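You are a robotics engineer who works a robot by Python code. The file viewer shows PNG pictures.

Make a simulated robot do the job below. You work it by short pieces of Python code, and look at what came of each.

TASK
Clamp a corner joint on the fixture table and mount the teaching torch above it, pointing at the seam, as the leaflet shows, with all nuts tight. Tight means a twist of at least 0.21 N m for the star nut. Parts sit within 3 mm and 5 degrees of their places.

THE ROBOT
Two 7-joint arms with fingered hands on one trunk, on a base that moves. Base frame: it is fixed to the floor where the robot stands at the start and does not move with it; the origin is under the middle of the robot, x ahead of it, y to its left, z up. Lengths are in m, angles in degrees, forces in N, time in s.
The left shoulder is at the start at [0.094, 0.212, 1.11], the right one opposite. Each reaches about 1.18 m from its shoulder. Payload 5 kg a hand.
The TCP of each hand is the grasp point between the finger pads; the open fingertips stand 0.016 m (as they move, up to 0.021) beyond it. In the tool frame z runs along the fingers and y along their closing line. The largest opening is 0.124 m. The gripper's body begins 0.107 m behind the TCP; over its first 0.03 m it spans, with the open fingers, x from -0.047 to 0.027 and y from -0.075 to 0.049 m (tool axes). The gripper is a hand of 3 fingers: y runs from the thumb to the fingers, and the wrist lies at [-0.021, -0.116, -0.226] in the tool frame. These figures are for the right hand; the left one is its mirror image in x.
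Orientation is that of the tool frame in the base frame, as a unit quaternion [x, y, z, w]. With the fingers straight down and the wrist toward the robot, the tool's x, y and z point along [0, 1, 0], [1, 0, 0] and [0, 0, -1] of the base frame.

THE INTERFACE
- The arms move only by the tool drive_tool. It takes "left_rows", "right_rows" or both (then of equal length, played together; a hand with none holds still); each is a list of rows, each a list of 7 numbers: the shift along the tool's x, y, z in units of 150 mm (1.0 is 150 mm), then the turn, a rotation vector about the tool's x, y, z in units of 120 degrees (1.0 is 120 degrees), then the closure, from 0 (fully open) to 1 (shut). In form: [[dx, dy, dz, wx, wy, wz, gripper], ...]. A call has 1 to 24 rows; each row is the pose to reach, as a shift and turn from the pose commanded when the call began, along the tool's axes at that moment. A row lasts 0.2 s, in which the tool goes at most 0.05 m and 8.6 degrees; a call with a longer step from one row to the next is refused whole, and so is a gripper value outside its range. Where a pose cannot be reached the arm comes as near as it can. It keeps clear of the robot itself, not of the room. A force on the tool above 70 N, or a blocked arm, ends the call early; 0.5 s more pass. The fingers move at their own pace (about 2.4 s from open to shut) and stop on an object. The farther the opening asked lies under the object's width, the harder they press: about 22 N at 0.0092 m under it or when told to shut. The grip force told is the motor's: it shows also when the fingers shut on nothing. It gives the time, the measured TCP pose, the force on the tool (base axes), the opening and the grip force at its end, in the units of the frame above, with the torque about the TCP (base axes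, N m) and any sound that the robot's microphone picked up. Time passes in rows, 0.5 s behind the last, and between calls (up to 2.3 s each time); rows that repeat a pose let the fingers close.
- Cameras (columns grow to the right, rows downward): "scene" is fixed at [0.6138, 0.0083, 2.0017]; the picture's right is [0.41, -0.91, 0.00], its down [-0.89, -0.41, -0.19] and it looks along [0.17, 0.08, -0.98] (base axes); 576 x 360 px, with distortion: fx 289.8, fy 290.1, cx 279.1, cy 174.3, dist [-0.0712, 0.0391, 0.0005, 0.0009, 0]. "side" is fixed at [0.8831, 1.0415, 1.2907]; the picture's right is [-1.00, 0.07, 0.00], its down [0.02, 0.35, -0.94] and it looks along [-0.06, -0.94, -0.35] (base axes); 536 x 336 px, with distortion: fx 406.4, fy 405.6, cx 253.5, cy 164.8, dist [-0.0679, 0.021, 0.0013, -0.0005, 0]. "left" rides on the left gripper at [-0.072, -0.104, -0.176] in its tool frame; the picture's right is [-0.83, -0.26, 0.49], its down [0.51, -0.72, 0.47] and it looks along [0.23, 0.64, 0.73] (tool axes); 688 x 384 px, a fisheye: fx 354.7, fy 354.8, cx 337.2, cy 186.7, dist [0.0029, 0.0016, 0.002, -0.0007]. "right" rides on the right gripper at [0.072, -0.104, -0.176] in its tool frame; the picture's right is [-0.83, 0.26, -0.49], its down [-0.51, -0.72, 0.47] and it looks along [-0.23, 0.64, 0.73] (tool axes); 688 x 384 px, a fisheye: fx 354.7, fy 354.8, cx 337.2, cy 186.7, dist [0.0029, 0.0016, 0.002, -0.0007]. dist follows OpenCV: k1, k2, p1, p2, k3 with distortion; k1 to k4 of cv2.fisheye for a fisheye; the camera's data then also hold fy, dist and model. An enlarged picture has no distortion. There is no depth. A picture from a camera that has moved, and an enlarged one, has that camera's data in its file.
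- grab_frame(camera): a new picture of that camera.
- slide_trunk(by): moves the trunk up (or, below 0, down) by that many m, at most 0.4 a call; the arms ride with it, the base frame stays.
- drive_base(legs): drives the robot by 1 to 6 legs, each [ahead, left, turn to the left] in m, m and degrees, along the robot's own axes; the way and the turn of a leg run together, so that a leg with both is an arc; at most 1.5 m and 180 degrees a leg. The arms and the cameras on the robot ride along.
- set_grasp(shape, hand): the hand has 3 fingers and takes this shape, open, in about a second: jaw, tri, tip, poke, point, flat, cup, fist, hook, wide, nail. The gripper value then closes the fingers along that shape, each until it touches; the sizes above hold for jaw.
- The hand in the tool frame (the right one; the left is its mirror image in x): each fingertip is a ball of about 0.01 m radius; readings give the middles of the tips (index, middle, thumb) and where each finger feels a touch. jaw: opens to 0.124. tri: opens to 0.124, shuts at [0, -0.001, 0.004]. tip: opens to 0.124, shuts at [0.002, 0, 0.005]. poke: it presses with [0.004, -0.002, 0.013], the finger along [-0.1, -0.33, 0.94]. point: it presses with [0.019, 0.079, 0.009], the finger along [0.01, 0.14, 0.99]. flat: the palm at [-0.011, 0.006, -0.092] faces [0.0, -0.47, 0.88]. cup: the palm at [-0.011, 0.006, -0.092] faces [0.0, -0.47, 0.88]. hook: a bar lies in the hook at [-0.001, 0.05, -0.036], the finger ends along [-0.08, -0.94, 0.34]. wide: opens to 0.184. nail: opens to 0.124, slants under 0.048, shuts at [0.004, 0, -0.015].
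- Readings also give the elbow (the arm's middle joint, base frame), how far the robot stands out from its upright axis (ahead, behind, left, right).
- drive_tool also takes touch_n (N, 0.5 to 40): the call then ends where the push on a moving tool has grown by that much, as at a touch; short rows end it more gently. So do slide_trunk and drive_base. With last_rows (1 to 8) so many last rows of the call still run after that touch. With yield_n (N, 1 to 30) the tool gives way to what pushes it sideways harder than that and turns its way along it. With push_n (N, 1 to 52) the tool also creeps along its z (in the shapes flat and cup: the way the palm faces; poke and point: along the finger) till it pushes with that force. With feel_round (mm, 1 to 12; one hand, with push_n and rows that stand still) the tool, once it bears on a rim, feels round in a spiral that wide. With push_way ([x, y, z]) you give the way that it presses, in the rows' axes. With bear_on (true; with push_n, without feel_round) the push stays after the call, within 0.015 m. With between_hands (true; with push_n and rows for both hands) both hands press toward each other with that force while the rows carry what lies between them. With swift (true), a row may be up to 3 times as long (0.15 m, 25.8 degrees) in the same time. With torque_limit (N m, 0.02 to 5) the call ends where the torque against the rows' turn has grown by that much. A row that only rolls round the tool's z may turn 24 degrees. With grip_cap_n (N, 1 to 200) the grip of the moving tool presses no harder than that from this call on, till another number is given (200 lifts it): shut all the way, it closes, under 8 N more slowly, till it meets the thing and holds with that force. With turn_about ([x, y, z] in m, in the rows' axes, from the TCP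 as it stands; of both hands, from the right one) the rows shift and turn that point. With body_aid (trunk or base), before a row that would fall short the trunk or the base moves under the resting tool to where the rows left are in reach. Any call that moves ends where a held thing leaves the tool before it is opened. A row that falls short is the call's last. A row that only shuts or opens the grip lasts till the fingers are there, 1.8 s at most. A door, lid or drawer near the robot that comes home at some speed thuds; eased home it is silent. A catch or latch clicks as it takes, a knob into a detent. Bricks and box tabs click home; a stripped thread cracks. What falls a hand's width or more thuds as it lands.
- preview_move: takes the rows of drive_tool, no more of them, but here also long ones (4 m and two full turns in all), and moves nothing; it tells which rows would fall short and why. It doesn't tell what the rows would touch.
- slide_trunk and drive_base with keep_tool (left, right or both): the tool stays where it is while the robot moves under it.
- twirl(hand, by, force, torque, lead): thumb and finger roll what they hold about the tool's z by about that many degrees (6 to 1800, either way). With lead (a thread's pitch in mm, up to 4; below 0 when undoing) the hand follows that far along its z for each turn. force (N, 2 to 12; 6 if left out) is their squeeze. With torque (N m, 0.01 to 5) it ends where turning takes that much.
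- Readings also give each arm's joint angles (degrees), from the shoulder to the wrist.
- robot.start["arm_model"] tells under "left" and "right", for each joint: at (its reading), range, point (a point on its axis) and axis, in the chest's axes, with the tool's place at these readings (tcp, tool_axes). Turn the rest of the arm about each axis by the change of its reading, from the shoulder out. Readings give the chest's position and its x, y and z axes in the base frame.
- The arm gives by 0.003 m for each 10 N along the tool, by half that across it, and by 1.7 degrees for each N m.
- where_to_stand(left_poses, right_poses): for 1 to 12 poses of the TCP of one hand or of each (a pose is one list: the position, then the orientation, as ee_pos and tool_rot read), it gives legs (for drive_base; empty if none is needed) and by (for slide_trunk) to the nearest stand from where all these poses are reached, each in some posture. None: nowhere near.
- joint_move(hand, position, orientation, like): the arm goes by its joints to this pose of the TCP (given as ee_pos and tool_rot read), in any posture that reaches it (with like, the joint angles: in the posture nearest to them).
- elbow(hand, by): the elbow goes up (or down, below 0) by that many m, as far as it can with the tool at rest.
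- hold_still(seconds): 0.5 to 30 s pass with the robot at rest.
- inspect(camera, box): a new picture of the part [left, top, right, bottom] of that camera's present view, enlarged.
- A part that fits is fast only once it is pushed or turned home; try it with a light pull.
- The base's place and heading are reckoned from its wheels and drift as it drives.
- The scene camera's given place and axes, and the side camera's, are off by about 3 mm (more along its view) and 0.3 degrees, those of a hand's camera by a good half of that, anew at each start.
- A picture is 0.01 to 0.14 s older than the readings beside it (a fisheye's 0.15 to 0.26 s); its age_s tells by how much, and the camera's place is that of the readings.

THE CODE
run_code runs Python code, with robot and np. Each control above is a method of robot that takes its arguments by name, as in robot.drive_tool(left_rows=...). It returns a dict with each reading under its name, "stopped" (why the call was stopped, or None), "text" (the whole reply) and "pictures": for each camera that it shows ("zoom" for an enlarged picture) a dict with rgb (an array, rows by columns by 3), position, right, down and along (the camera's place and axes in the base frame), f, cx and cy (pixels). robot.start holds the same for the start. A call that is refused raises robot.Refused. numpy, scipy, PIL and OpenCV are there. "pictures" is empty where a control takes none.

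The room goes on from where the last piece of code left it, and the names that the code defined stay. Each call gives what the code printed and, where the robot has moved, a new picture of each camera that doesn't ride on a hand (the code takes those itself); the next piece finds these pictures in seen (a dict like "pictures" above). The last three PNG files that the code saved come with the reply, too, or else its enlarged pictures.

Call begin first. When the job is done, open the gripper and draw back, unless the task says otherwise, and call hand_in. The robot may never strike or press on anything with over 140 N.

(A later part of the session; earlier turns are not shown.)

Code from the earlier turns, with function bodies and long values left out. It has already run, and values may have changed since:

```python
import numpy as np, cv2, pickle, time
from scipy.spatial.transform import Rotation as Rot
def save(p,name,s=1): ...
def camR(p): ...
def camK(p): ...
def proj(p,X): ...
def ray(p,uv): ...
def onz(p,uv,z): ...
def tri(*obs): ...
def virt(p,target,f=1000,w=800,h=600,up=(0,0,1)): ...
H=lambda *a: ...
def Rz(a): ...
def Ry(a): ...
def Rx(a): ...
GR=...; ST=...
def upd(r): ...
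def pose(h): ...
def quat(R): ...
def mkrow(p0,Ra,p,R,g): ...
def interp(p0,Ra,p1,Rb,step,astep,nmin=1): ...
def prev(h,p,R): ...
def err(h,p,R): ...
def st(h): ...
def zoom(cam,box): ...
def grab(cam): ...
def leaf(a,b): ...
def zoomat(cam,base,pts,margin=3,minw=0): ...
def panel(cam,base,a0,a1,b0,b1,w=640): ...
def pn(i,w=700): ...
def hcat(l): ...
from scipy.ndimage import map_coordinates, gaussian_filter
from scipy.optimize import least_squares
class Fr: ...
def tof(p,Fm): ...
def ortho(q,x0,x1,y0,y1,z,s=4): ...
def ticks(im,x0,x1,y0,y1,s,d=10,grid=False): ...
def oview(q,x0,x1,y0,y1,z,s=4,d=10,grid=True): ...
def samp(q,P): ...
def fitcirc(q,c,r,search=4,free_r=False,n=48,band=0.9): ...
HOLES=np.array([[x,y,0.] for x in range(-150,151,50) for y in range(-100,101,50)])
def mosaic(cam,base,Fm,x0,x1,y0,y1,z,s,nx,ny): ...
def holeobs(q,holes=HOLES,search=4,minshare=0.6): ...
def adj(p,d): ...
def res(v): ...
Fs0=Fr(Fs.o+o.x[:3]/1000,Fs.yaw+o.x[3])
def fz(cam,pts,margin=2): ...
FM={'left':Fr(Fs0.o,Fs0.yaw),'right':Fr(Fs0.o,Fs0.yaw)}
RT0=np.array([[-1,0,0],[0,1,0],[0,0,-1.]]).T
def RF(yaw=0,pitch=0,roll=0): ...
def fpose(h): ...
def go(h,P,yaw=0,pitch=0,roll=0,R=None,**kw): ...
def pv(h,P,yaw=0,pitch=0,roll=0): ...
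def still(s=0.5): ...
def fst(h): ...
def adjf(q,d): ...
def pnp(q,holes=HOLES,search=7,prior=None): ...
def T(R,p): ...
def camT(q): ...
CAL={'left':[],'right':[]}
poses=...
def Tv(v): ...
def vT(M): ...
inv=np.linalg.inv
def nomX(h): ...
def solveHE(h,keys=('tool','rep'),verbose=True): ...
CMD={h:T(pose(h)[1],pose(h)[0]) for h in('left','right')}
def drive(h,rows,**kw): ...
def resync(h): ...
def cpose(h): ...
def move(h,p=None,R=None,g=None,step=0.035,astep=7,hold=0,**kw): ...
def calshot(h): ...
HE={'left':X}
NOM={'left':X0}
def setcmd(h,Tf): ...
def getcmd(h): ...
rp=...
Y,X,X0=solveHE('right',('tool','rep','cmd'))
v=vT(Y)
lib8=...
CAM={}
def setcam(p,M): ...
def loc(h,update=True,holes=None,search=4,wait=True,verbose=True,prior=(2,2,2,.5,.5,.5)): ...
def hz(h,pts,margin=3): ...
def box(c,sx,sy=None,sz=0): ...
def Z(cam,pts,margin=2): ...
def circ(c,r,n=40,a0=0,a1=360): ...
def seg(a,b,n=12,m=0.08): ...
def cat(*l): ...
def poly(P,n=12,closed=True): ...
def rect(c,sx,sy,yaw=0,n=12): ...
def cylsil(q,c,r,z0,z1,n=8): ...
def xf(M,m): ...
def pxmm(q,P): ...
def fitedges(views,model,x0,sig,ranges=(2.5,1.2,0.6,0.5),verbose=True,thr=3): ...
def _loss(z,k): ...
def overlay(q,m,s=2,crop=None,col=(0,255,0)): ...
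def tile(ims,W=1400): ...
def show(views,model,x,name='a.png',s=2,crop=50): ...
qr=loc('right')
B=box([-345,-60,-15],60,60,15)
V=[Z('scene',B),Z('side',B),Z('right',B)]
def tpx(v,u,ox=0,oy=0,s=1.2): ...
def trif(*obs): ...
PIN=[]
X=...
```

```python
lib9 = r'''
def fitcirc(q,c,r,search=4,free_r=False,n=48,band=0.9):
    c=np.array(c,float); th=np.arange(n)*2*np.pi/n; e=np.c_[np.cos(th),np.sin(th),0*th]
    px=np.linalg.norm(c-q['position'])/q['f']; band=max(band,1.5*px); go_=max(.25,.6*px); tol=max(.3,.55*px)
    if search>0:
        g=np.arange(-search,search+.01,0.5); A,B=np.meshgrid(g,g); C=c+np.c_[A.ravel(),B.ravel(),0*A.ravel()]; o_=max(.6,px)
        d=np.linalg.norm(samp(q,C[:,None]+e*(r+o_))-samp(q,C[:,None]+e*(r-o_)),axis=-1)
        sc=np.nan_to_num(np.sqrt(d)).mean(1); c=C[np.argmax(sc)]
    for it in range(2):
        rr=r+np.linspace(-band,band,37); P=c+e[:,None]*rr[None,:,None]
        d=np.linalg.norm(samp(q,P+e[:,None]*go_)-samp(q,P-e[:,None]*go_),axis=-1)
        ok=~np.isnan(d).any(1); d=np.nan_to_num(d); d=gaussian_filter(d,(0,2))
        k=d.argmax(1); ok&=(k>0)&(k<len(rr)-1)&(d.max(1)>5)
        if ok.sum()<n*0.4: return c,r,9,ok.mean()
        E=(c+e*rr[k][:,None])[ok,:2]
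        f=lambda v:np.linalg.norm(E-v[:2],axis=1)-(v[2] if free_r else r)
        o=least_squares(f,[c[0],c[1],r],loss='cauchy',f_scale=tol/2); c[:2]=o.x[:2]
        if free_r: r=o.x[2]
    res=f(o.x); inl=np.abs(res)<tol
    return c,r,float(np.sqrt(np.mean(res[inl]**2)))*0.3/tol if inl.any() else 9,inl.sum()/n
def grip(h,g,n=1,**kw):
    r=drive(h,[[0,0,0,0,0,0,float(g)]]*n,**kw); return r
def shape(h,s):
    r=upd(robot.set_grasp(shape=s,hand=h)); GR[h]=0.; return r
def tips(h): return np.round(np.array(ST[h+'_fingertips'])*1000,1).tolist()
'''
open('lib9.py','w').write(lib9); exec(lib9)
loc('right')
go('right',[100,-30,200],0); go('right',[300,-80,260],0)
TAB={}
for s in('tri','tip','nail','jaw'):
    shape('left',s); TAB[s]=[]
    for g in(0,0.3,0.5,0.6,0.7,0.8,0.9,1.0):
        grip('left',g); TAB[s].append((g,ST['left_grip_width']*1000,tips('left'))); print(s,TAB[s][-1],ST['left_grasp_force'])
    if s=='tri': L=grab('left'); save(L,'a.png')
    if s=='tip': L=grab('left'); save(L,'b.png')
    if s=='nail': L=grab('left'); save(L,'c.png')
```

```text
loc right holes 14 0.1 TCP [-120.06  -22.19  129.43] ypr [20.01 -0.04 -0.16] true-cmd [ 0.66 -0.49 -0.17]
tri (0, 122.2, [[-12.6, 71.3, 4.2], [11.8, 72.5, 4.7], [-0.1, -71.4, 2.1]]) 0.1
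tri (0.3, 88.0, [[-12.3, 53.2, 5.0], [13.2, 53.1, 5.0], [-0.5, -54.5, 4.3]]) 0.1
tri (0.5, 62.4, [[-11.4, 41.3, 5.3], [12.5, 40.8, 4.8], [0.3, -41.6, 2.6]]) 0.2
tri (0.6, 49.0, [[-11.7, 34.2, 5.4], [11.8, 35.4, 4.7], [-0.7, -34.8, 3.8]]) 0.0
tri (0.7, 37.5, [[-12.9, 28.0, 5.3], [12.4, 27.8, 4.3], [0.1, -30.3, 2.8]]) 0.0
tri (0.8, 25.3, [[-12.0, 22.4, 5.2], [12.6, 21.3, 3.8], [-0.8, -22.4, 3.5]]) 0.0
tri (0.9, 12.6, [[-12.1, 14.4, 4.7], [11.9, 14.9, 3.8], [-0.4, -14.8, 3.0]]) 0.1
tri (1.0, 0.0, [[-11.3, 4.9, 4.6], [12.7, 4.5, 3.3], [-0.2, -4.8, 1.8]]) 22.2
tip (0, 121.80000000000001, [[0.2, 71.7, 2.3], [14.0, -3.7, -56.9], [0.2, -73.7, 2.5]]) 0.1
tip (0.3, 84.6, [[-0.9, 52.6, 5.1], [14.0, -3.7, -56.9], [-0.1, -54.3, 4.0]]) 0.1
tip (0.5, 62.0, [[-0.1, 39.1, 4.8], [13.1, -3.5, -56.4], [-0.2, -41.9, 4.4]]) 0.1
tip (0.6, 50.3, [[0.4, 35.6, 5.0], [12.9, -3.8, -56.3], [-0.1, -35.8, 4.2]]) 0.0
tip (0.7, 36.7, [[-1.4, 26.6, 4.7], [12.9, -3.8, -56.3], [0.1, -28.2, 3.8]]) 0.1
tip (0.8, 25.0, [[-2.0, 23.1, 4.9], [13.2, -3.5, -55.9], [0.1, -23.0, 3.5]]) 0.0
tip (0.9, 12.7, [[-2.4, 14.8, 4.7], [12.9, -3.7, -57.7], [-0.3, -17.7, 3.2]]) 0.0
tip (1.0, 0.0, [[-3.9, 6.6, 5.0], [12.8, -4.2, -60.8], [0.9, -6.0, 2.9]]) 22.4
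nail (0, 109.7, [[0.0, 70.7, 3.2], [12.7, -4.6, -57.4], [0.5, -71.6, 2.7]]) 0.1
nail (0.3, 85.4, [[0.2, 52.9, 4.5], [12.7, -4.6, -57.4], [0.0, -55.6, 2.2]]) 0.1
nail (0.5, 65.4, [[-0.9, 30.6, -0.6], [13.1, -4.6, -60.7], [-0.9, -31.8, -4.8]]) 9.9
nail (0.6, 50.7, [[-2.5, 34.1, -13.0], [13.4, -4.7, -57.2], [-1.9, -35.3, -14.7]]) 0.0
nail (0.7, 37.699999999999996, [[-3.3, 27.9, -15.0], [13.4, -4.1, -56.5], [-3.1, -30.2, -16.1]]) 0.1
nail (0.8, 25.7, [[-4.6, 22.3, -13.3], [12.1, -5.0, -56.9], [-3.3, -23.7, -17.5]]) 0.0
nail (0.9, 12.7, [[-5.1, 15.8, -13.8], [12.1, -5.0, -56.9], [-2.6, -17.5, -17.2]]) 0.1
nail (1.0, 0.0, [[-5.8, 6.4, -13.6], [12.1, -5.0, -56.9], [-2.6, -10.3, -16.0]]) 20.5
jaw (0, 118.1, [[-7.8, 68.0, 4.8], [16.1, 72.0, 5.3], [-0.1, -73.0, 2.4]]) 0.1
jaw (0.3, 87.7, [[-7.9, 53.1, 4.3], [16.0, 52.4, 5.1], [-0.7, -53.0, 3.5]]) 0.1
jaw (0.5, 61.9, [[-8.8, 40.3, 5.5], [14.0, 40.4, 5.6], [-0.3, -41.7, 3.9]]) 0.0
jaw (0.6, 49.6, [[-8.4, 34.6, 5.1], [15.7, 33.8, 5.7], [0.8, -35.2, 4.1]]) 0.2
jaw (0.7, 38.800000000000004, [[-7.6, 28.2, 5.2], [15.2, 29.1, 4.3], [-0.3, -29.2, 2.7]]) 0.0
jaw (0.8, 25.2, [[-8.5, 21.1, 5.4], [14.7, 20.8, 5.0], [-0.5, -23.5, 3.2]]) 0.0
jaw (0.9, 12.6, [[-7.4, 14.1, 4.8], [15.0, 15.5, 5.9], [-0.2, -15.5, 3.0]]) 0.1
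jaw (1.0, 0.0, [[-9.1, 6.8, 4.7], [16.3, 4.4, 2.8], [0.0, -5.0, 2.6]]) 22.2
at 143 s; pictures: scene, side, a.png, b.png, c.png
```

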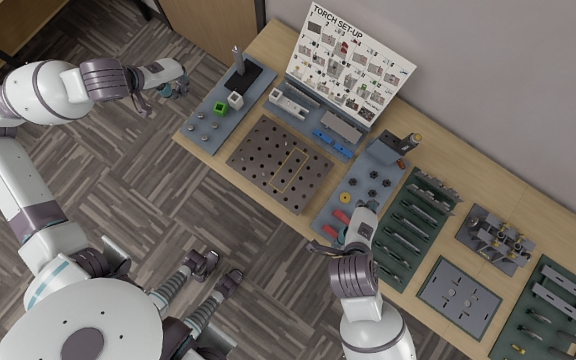

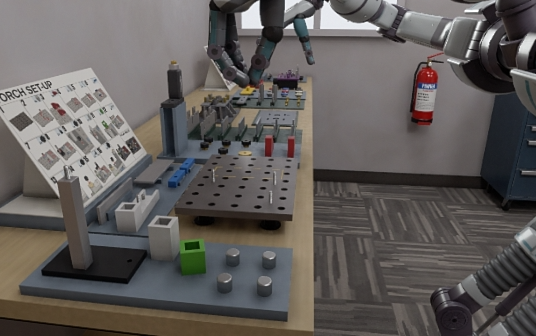

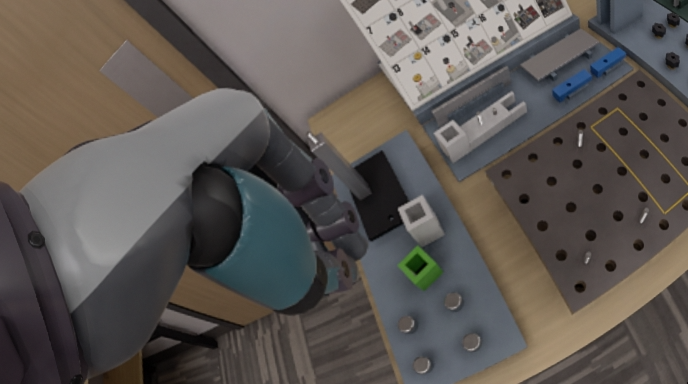

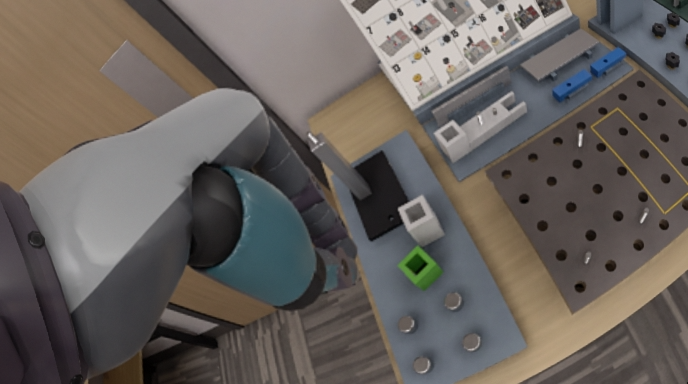

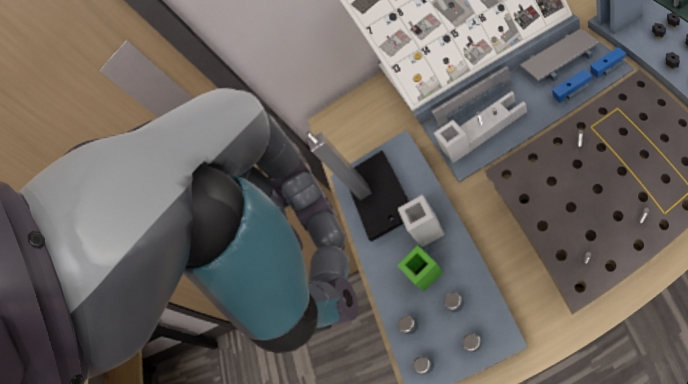

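```python
def G(w): return float(np.clip(1-w/124.,0,1))
shape('left','tri'); grip('left',G(44))
print(pv('left',[-310,-90,-15],-45)); print(pv('left',[-385,-90,-15],-45)); print(pv('left',[0,-50,5],0));print(pv('left',[50,-100,5],-30))
go('left',[-300,-90,120],-45); loc('left')
go('left',[-311,-91,25],-45); q=loc('left'); fst('left'); print(ST['left_joint angles'],ST['left_elbow'])
save(q,'a.png',2); save(Z('side',box([-310,-90,40],80,80,70)),'b.png',2)
```

```text
every row is in reach
left fingertips at the last pose, as now bent (base frame): [[0.82, 0.404, 0.884], [0.841, 0.417, 0.884], [0.795, 0.464, 0.886]]
every row is in reach
left fingertips at the last pose, as now bent (base frame): [[0.835, 0.477, 0.885], [0.856, 0.491, 0.885], [0.809, 0.537, 0.886]]
every row is in reach
left fingertips at the last pose, as now bent (base frame): [[0.819, 0.106, 0.903], [0.824, 0.131, 0.903], [0.759, 0.131, 0.904]]
every row is in reach
left fingertips at the last pose, as now bent (base frame): [[0.748, 0.056, 0.903], [0.764, 0.074, 0.903], [0.708, 0.107, 0.904]]
loc left holes 26 0.13 TCP [-300.32  -90.34  120.79] ypr [-45.01   0.06   0.3 ] true-cmd [-0.32 -0.34  0.79]
loc left holes 15 0.09 TCP [-311.24  -90.29   24.99] ypr [-45.04   0.    -0.13] true-cmd [-0.24  0.71 -0.01]
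l t 150.9 P [-310.9  -89.5   23.7] ypr [-44.98  -0.03  -0.11] F [0.2 1.  1.6] T [ 0.01  0.01 -0.01] w 0.0439 gf 0.0
[110.4, 79.9, -92.1, 122.0, 86.2, -45.8, -3.5] [0.4823, 0.8772, 1.2154]
at 151 s; pictures: scene, side, a.png, b.png
```

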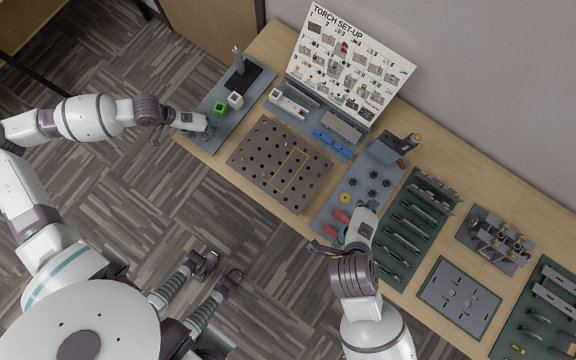

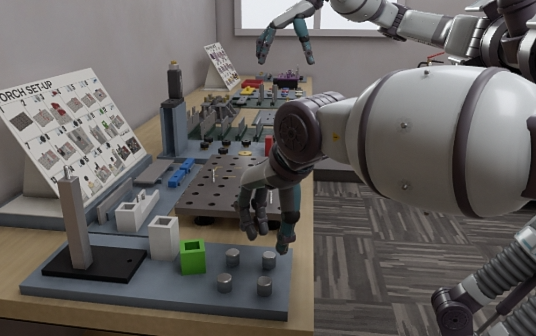

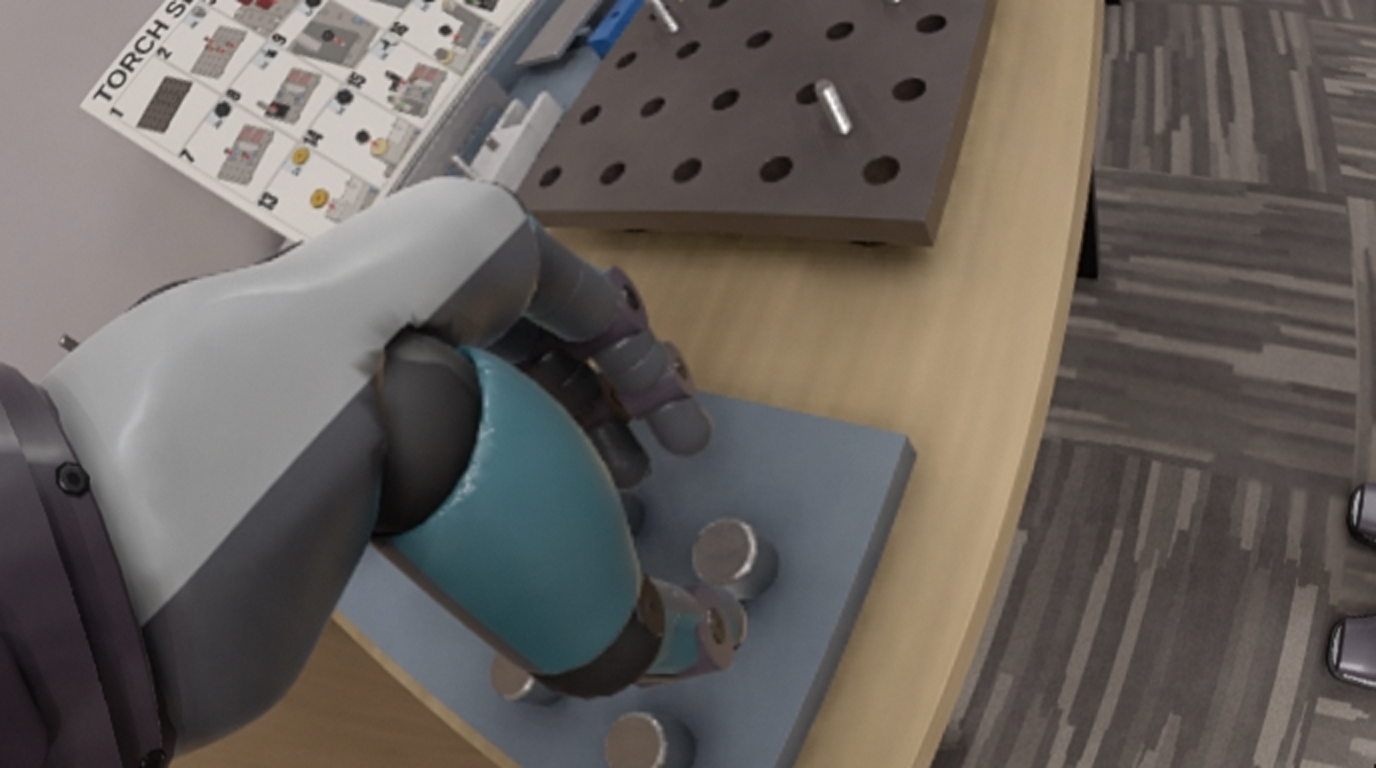

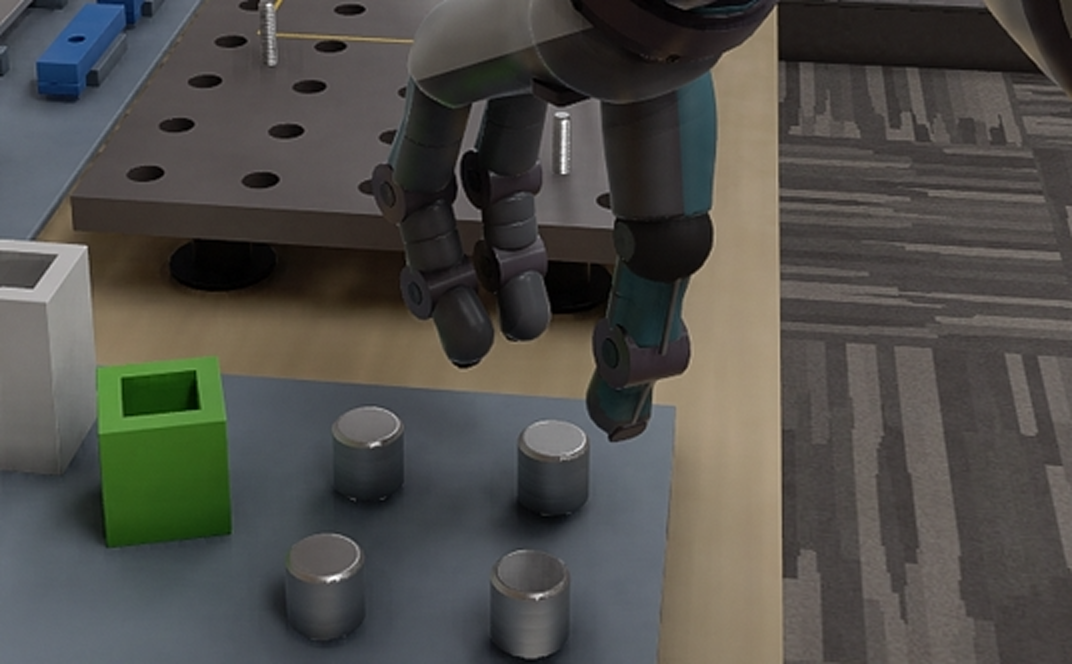

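```python
def F(h): return np.array(ST[h+'_wrist_force'])@FM[h].R
def TQ(h): return np.array(ST[h+'_ft_torque'])@FM[h].R
def rel(h,d=(0,0,0),yaw=0,**kw):
    M=getcmd(h); return go(h,M[:3,3]+np.array(d,float),R=Rz(yaw)@M[:3,:3],**kw)
r=go('left',[-310.6,-91,-15],-45,step=0.005,touch_n=5); fst('left')
r=grip('left',1,3,grip_cap_n=12); print(r['text'][:900]); still(); fst('left')
q=loc('left',update=False); save(Z('left',box([-310,-90,-15],30,30,20)),'a.png',1.5); save(Z('side',box([-310,-90,0],50,50,40)),'b.png',1.5)
```

```text
l t 152.9 P [-310.   -92.3  -15.9] ypr [-44.98  -0.03  -0.11] F [-0.4  0.4  0.9] T [ 0.02  0.02 -0.02] w 0.0439 gf 0.2
clock: 155.3
left_ee_pos: [0.8123, 0.4342, 0.8896]
left_tool_rot: [0.957, 0.29, -0.001, 0.001]
left_wrist_force: [0.3, -1.9, 0.3]
left_mean force: [0.05, -0.44, 0.08]
left_ft_torque: [-0.08, 0.0, -0.02]
left_grip_width: 0.0146
left_grasp_force: 10.9
left_shape: tri
left_fingertips: [[-0.0127, 0.0142, 0.0042], [0.0125, 0.0154, 0.005], [0.0002, -0.0198, 0.0024]]
left_touch: [[-0.0084, 0.0086, 0.0048], [0.0087, 0.01, 0.0052], [0.0007, -0.0117, 0.003]]
left_joint angles: [112.3, 79.1, -99.3, 121.2, 83.3, -40.9, -2.9]
left_elbow: [0.4897, 0.8725, 1.2115]
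right_ee_pos: [0.7068, -0.1666, 1.1651]
right_tool_rot: [0.774, 0.634, 0.0, -0.002]
right_wrist_force: [0.1, 0.5, 0.2]
right_mean force: [0.02, -0.09, 0.15]
right_ft_torque: [-0.01, 0.0, 0.01]
right_grip_width: 0.1237
right_grasp_force: 0.1
right_shape: jaw
right_fingertips: [[0.0093, 0.071, 0.0045], [-0.0158, 0.0717, 0.0057], [-0.0005, -0.07
l t 155.8 P [-309.5  -92.5  -15.5] ypr [-44.98   0.08  -0.14] F [1.5 0.4 1.4] T [-0.02 -0.01  0.02] w 0.0132 gf 11.4
loc left holes 8 0.13 TCP [-310.97  -92.61  -14.66] ypr [-45.07   0.01  -0.25] true-cmd [-0.37 -1.61  0.34]
at 156 s; pictures: scene, side, a.png, b.png
```

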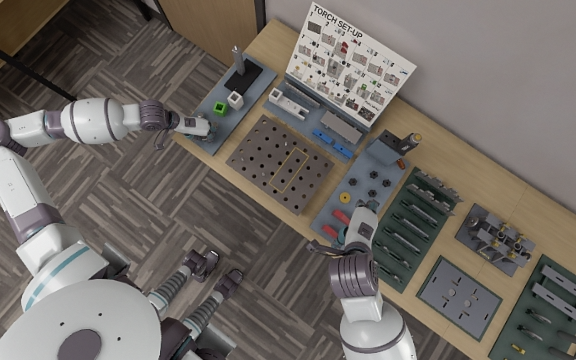

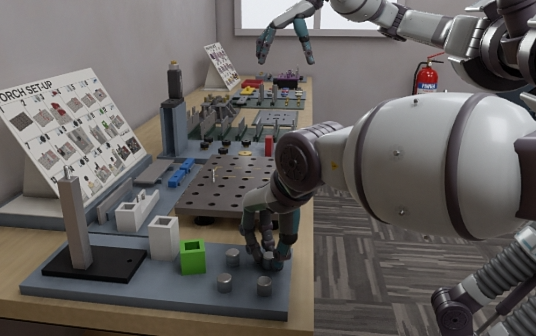

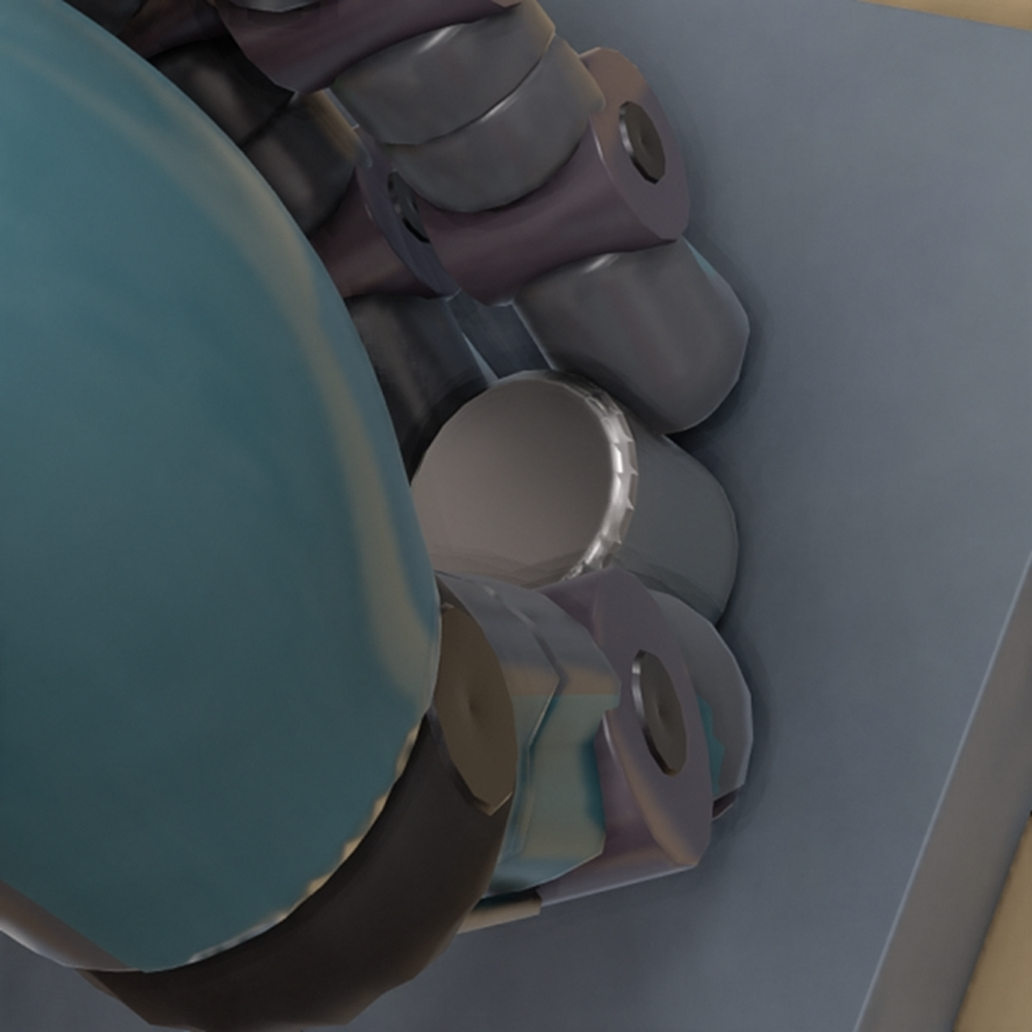

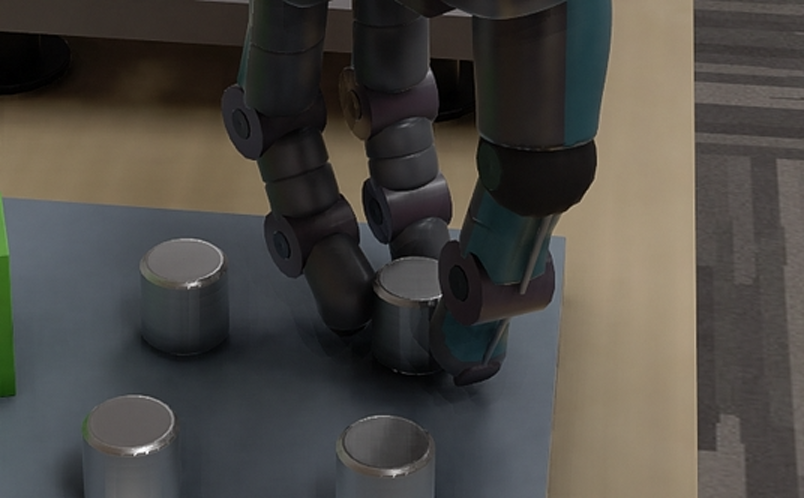

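```python
r=rel('left',[0,0,25],step=0.004); fst('left')
r=rel('left',[0,0,60],step=0.015); fst('left')
go('left',[0,-50,70],-45,step=0.025); go('left',[0,50,45],-45,step=0.02); q=loc('left'); fst('left'); print(ST.get('left_touch'))
P=getcmd('left')[:3,3]
V=[Z('left',box(P+[0,0,-15],25,25,25)),Z('side',box(P+[0,0,-15],35,35,35)),Z('scene',box(P+[0,0,-15],35,35,35))]
save(tile([overlay(v,None,1.2) for v in V]),'a.png')
```

```text
l t 158.0 P [-309.5  -90.9    9.8] ypr [-44.98   0.08  -0.14] F [ 0.2  0.1 -2. ] T [-0.    0.02 -0.04] w 0.0138 gf 11.5
l t 159.2 P [-309.7  -90.4   69.2] ypr [-44.98   0.     0.  ] F [ 0.4 -0.4 -0.6] T [-0.    0.02 -0.01] w 0.0135 gf 12.0
loc left holes 18 0.08 TCP [ 0.56 48.46 43.68] ypr [-44.98   0.02  -0.19] true-cmd [ 0.56 -1.54 -1.32]
l t 164.6 P [-0.2 48.7 43.1] ypr [-44.98  -0.03  -0.11] F [-0.3 -0.8 -1.2] T [ 0.01  0.   -0.01] w 0.0135 gf 12.6
[[-0.0083, 0.0095, 0.0043], [0.0085, 0.0105, 0.0046], [-0.0005, -0.012, 0.0042]]
at 165 s; pictures: scene, side, a.png
```

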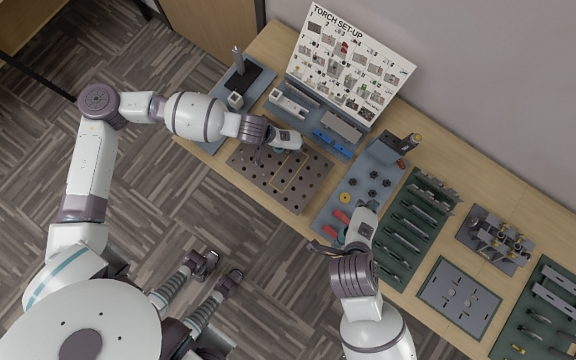

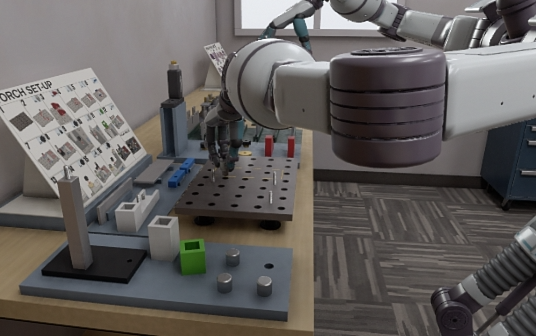

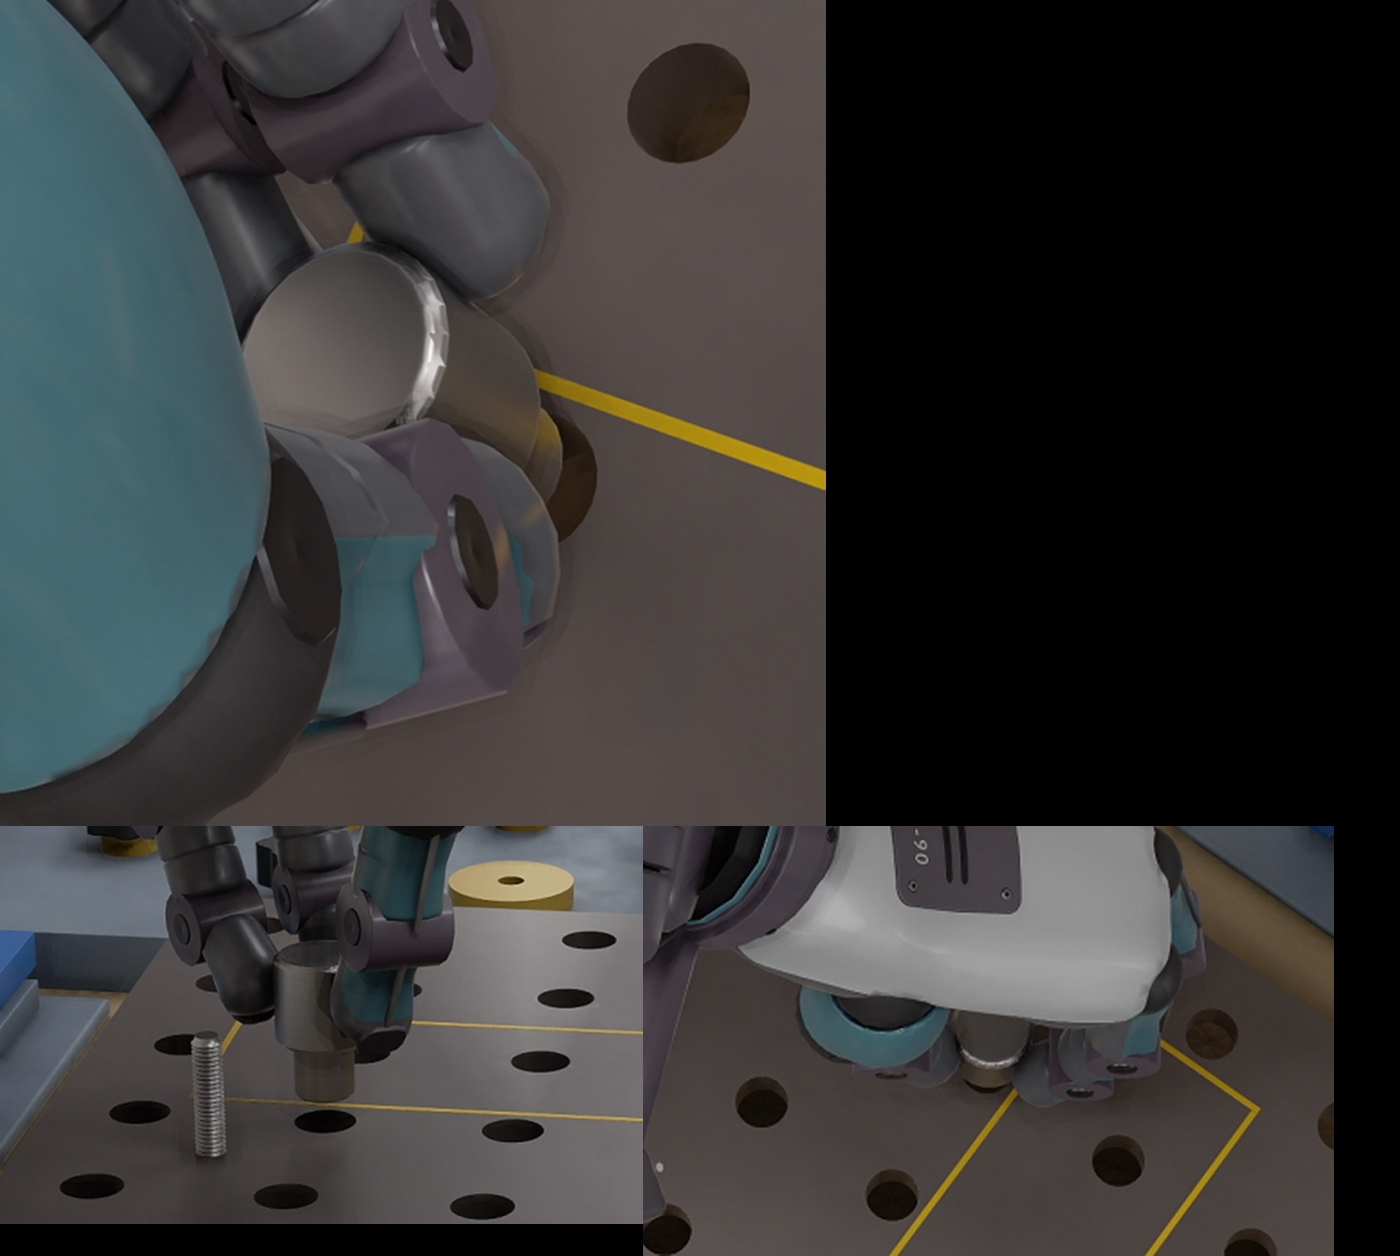

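```python
def near(q,c,r,half=60,n=16):
    d=q['position'][:2]-np.array(c[:2]); a=np.degrees(np.arctan2(d[1],d[0])); return circ(c,r,n,a-half,a+half)
def pinm(x,q,i):
    # x: cx,cy,ztop, headH, shankL, tiltx,tilty
    M=T(Rx(x[5])@Ry(x[6]),x[:3]); ql=dict(position=M[:3,:3].T@(q['position']-x[:3]))
    if i==0: m=cat(circ([0,0,0],10.5,40),near(ql,[0,0,-x[3]],12,60),near(ql,[0,0,-x[3]-x[4]],7.75,50))
    elif i==1: m=cat(cylsil(ql,[0,0],12,-x[3]+1,-3),cylsil(ql,[0,0],7.75,-x[3]-x[4]+1,-x[3]-2),near(ql,[0,0,-x[3]],12,60),near(ql,[0,0,-x[3]-x[4]],7.75,70))
    else: return None
    return xf(M,m)
x=fitedges(V,pinm,[1,50,46,24,14,0,0],[2,2,2,2,2,1,1],ranges=(2.5,1.5,1,.6,.5)); show(V,pinm,x,s=2,crop=80)
```

```text
fit [ 0.14 48.64 47.87 23.85 15.83  1.24  1.12] sd [0.06 0.09 0.14 0.14 0.11 0.18 0.2 ] inl ['0.72', '0.59']
at 165 s; pictures: a.png
```

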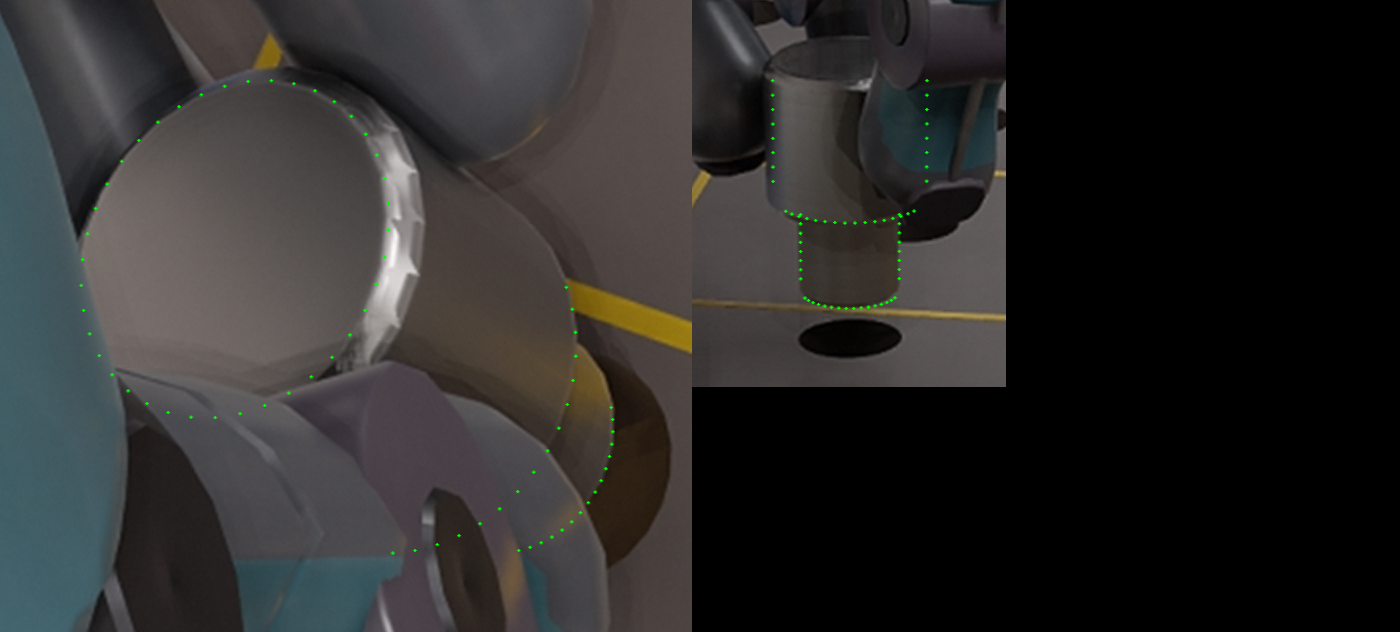

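```python
def pinm(x,q,i):
    M=T(Rx(x[5])@Ry(x[6]),x[:3]); ql=dict(position=M[:3,:3].T@(q['position']-x[:3])); R1,R2,R3=x[7:10]
    if i==0: m=cat(circ([0,0,0],R3,40),near(ql,[0,0,-x[3]],R1,70),near(ql,[0,0,-x[3]-x[4]],R2,60),cylsil(ql,[0,0],R1,-x[3]+1,-3))
    elif i==1: m=cat(cylsil(ql,[0,0],R1,-x[3]+1,-3),cylsil(ql,[0,0],R2,-x[3]-x[4]+1,-x[3]-2),near(ql,[0,0,-x[3]],R1,60),near(ql,[0,0,-x[3]-x[4]],R2,70))
    else: return None
    return xf(M,m)
x=fitedges(V,pinm,[0.3,49.3,47.8,24,15.5,0,0,12.6,7.75,10.8],[2,2,2,2,2,1,1,.5,.3,.5],ranges=(1.2,1,.6,.5)); show(V,pinm,x,s=2,crop=80)
print('tip',x[:3]+Rx(x[5])@Ry(x[6])@np.array([0,0,-x[3]-x[4]]))
```

```text
fit [-0.15 49.58 46.67 22.23 16.15 -0.11  0.52 12.58  7.9  10.83] sd [0.06 0.1  0.15 0.14 0.09 0.19 0.17 0.04 0.04 0.05] inl ['0.68', '0.73']
tip [-0.4918 49.5017  8.3019]
at 165 s; pictures: a.png
```

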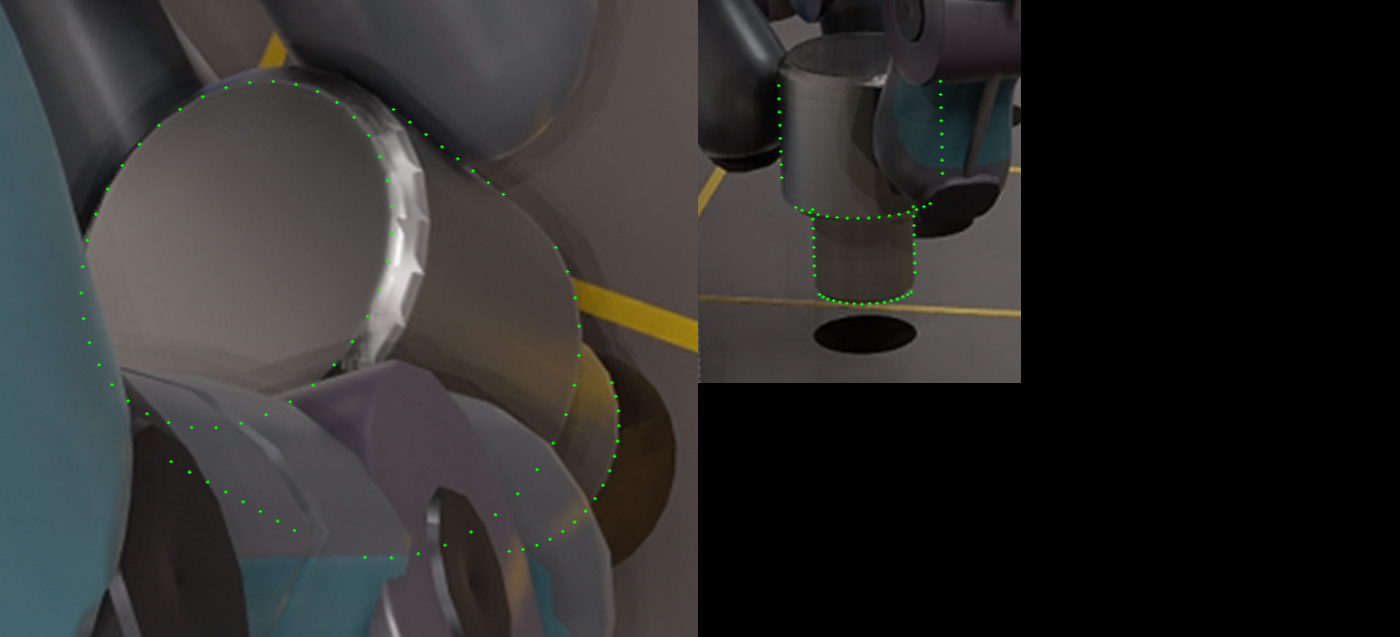

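```python
rel('left',[0.4,0.45,-5],step=0.003); q=loc('left',update=False)
r=rel('left',[0,0,-20.5],step=0.002,touch_n=4); fst('left'); print(r['stopped'])
q=loc('left',update=False); fst('left')
P=CAM['left'][2][:3,3]
V=[Z('left',box(P+[0,0,-15],25,25,25)),Z('side',box(P+[0,0,-15],35,35,35))]
save(tile([overlay(v,None,1) for v in V]),'a.png')
```

```text
loc left holes 18 0.09 TCP [ 1.32 49.24 39.44] ypr [-44.97  -0.02  -0.16] true-cmd [0.37 0.33 0.75]
STOP stopped in row 11 (left hand): the force on the tool changed by as much as was asked; the commanded pose now lies on the row's line, as far along as the tool got
l t 168.9 P [ 0.6 48.9 19.4] ypr [-44.98   0.08  -0.14] F [-0.8 -0.3 -0.5] T [-0.01 -0.02 -0.01] w 0.0135 gf 11.8
stopped in row 11 (left hand): the force on the tool changed by as much as was asked; the commanded pose now lies on the row's line, as far along as the tool got
loc left holes 19 0.09 TCP [ 0.71 48.9  20.67] ypr [-44.99   0.    -0.15] true-cmd [ 0.11 -0.01  1.28]
l t 169.4 P [ 0.6 48.9 19.4] ypr [-44.98   0.08  -0.14] F [0.  0.5 0.6] T [ 0.01 -0.04  0.01] w 0.0135 gf 11.8
at 169 s; pictures: scene, side, a.png
```

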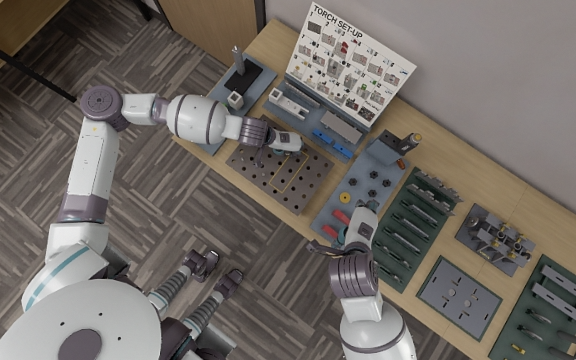

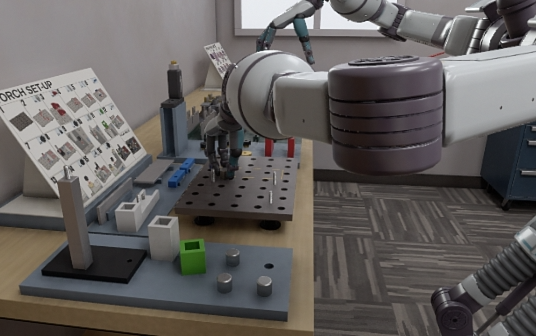

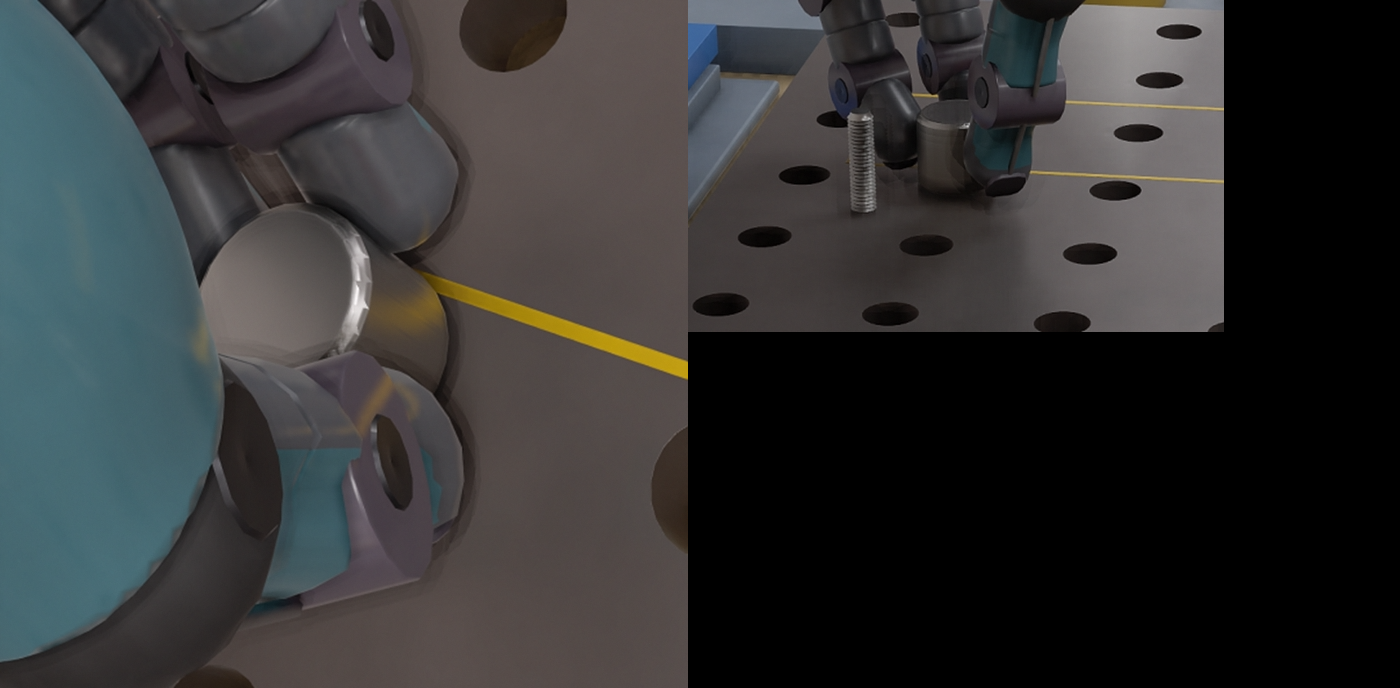

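```python
def extra(r):
    known=set(robot.start.keys())|{'left_touch','right_touch','left_mean force','right_mean force','stopped','text','pictures'}
    return {k:v for k,v in r.items() if k not in known}
r=drive('left',[[0,0,0,0,0,0,1]]*8,push_n=8); fst('left'); print(r['stopped'],extra(r),r.get('left_mean force'))
q=loc('left',update=False); fst('left')
P=CAM['left'][2][:3,3]
V=[Z('left',box(P+[0,0,-15],25,25,25)),Z('side',box(P+[0,0,-15],35,35,35))]
def pinm2(x,q,i): return pinm(np.r_[x[:3],22.1,16,x[3:5],12.55,7.85,10.8],q,i)
x=fitedges(V,pinm2,[0,50,22.5,0,0],[2,2,2,.5,.5],ranges=(1.2,1,.6,.5)); show(V,pinm2,x,s=2,crop=80)
```

```text
l t 171.2 P [ 1.4 48.9 19.7] ypr [-45.23   0.33  -0.1 ] F [-0.8  0.   6.8] T [-0.02 -0.01 -0.01] w 0.0137 gf 12.2
None {"left joints allow a turn about the tool's z of": [180.0, -150.0]} [-0.63, 0.83, 5.71]
loc left holes 19 0.1 TCP [ 1.09 48.91 20.07] ypr [-44.95   0.15  -0.12] true-cmd [-0.33  0.04  0.38]
l t 171.7 P [ 1.4 48.9 19.7] ypr [-45.23   0.33  -0.1 ] F [-0.6 -0.6  6.3] T [ 0.04 -0.02  0.03] w 0.0137 gf 12.4
fit [ 0.03 50.12 23.52 -0.27  0.55] sd [0.06 0.07 0.08 0.2  0.23] inl ['0.60', '0.36']
at 172 s; pictures: scene, side, a.png
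```

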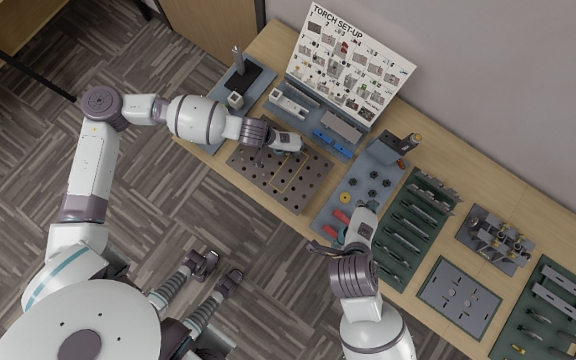

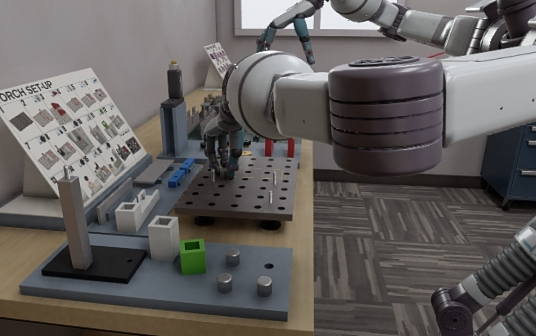

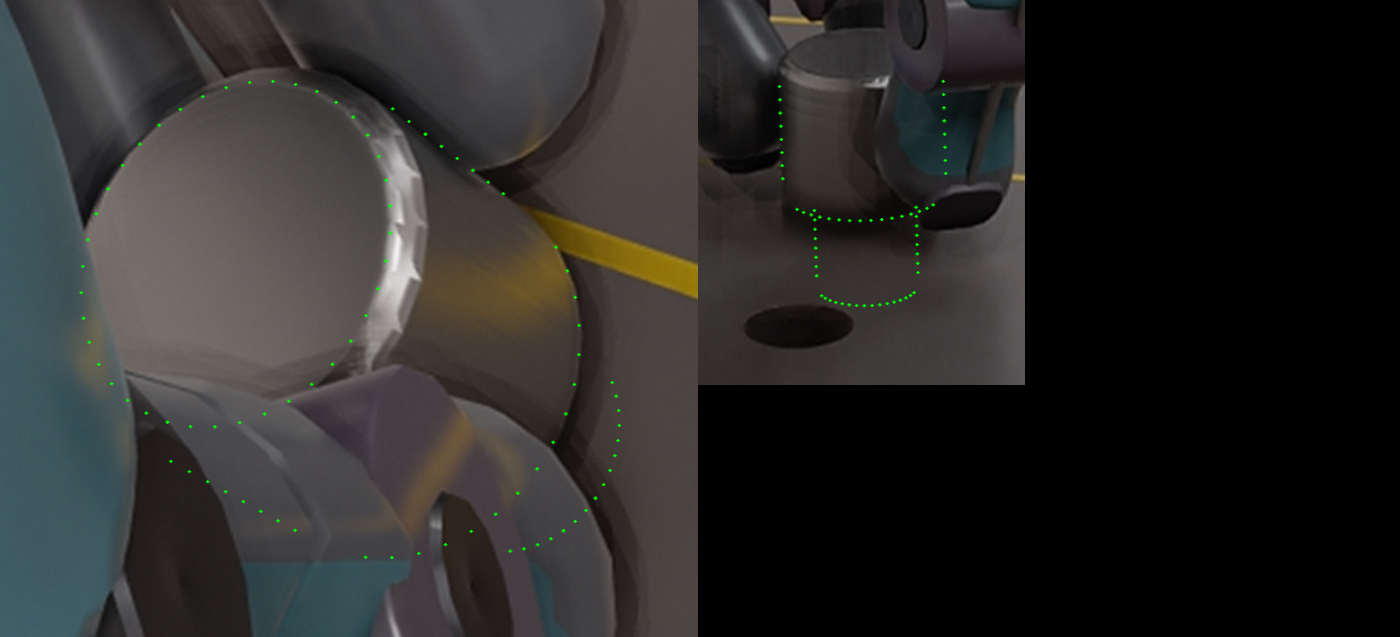

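```python
grip('left',G(36)); fst('left'); resync('left'); rel('left',[0,0,50],step=0.012); q=loc('left')
V=[Z('left',box([0,50,12],25,25,25)),Z('side',box([0,50,12],25,25,20)),Z('side',box([-310,-25,-25],25,25,20)),Z('side',box([-310,-90,-30],25,25,20))]
save(tile([overlay(v,None,1.2) for v in V]),'a.png')
c,r_,e,n=fitcirc(V[3],[-310,-90,-35],8,search=8,free_r=True); print(c,r_,e,n)
Vt=[Z('scene',box([-310,-90,-35],20,20,5)),V[3]]
x=fitedges(Vt,lambda x,q,i:circ(x[:3],x[3]),[-310,-90,-35,8],[3,3,3,.5])
```

```text
l t 173.9 P [ 1.5 48.8 20.1] ypr [-45.09  -0.03  -0.11] F [-0.   0.2  0.1] T [ 0.02 -0.01  0.01] w 0.035 gf 0.1
loc left holes 19 0.1 TCP [ 0.42 49.41 65.9 ] ypr [-44.99   0.09  -0.17] true-cmd [-1.12  0.62 -4.19]
[-311.6601  -90.2718  -35.    ] 8.631428344320067 0.06858656143062619 1.0
fit [-311.02  -90.22  -35.45    8.65] sd [0.17 0.04 0.12 0.03] inl ['0.15', '1.00']
at 176 s; pictures: scene, side, a.png
```

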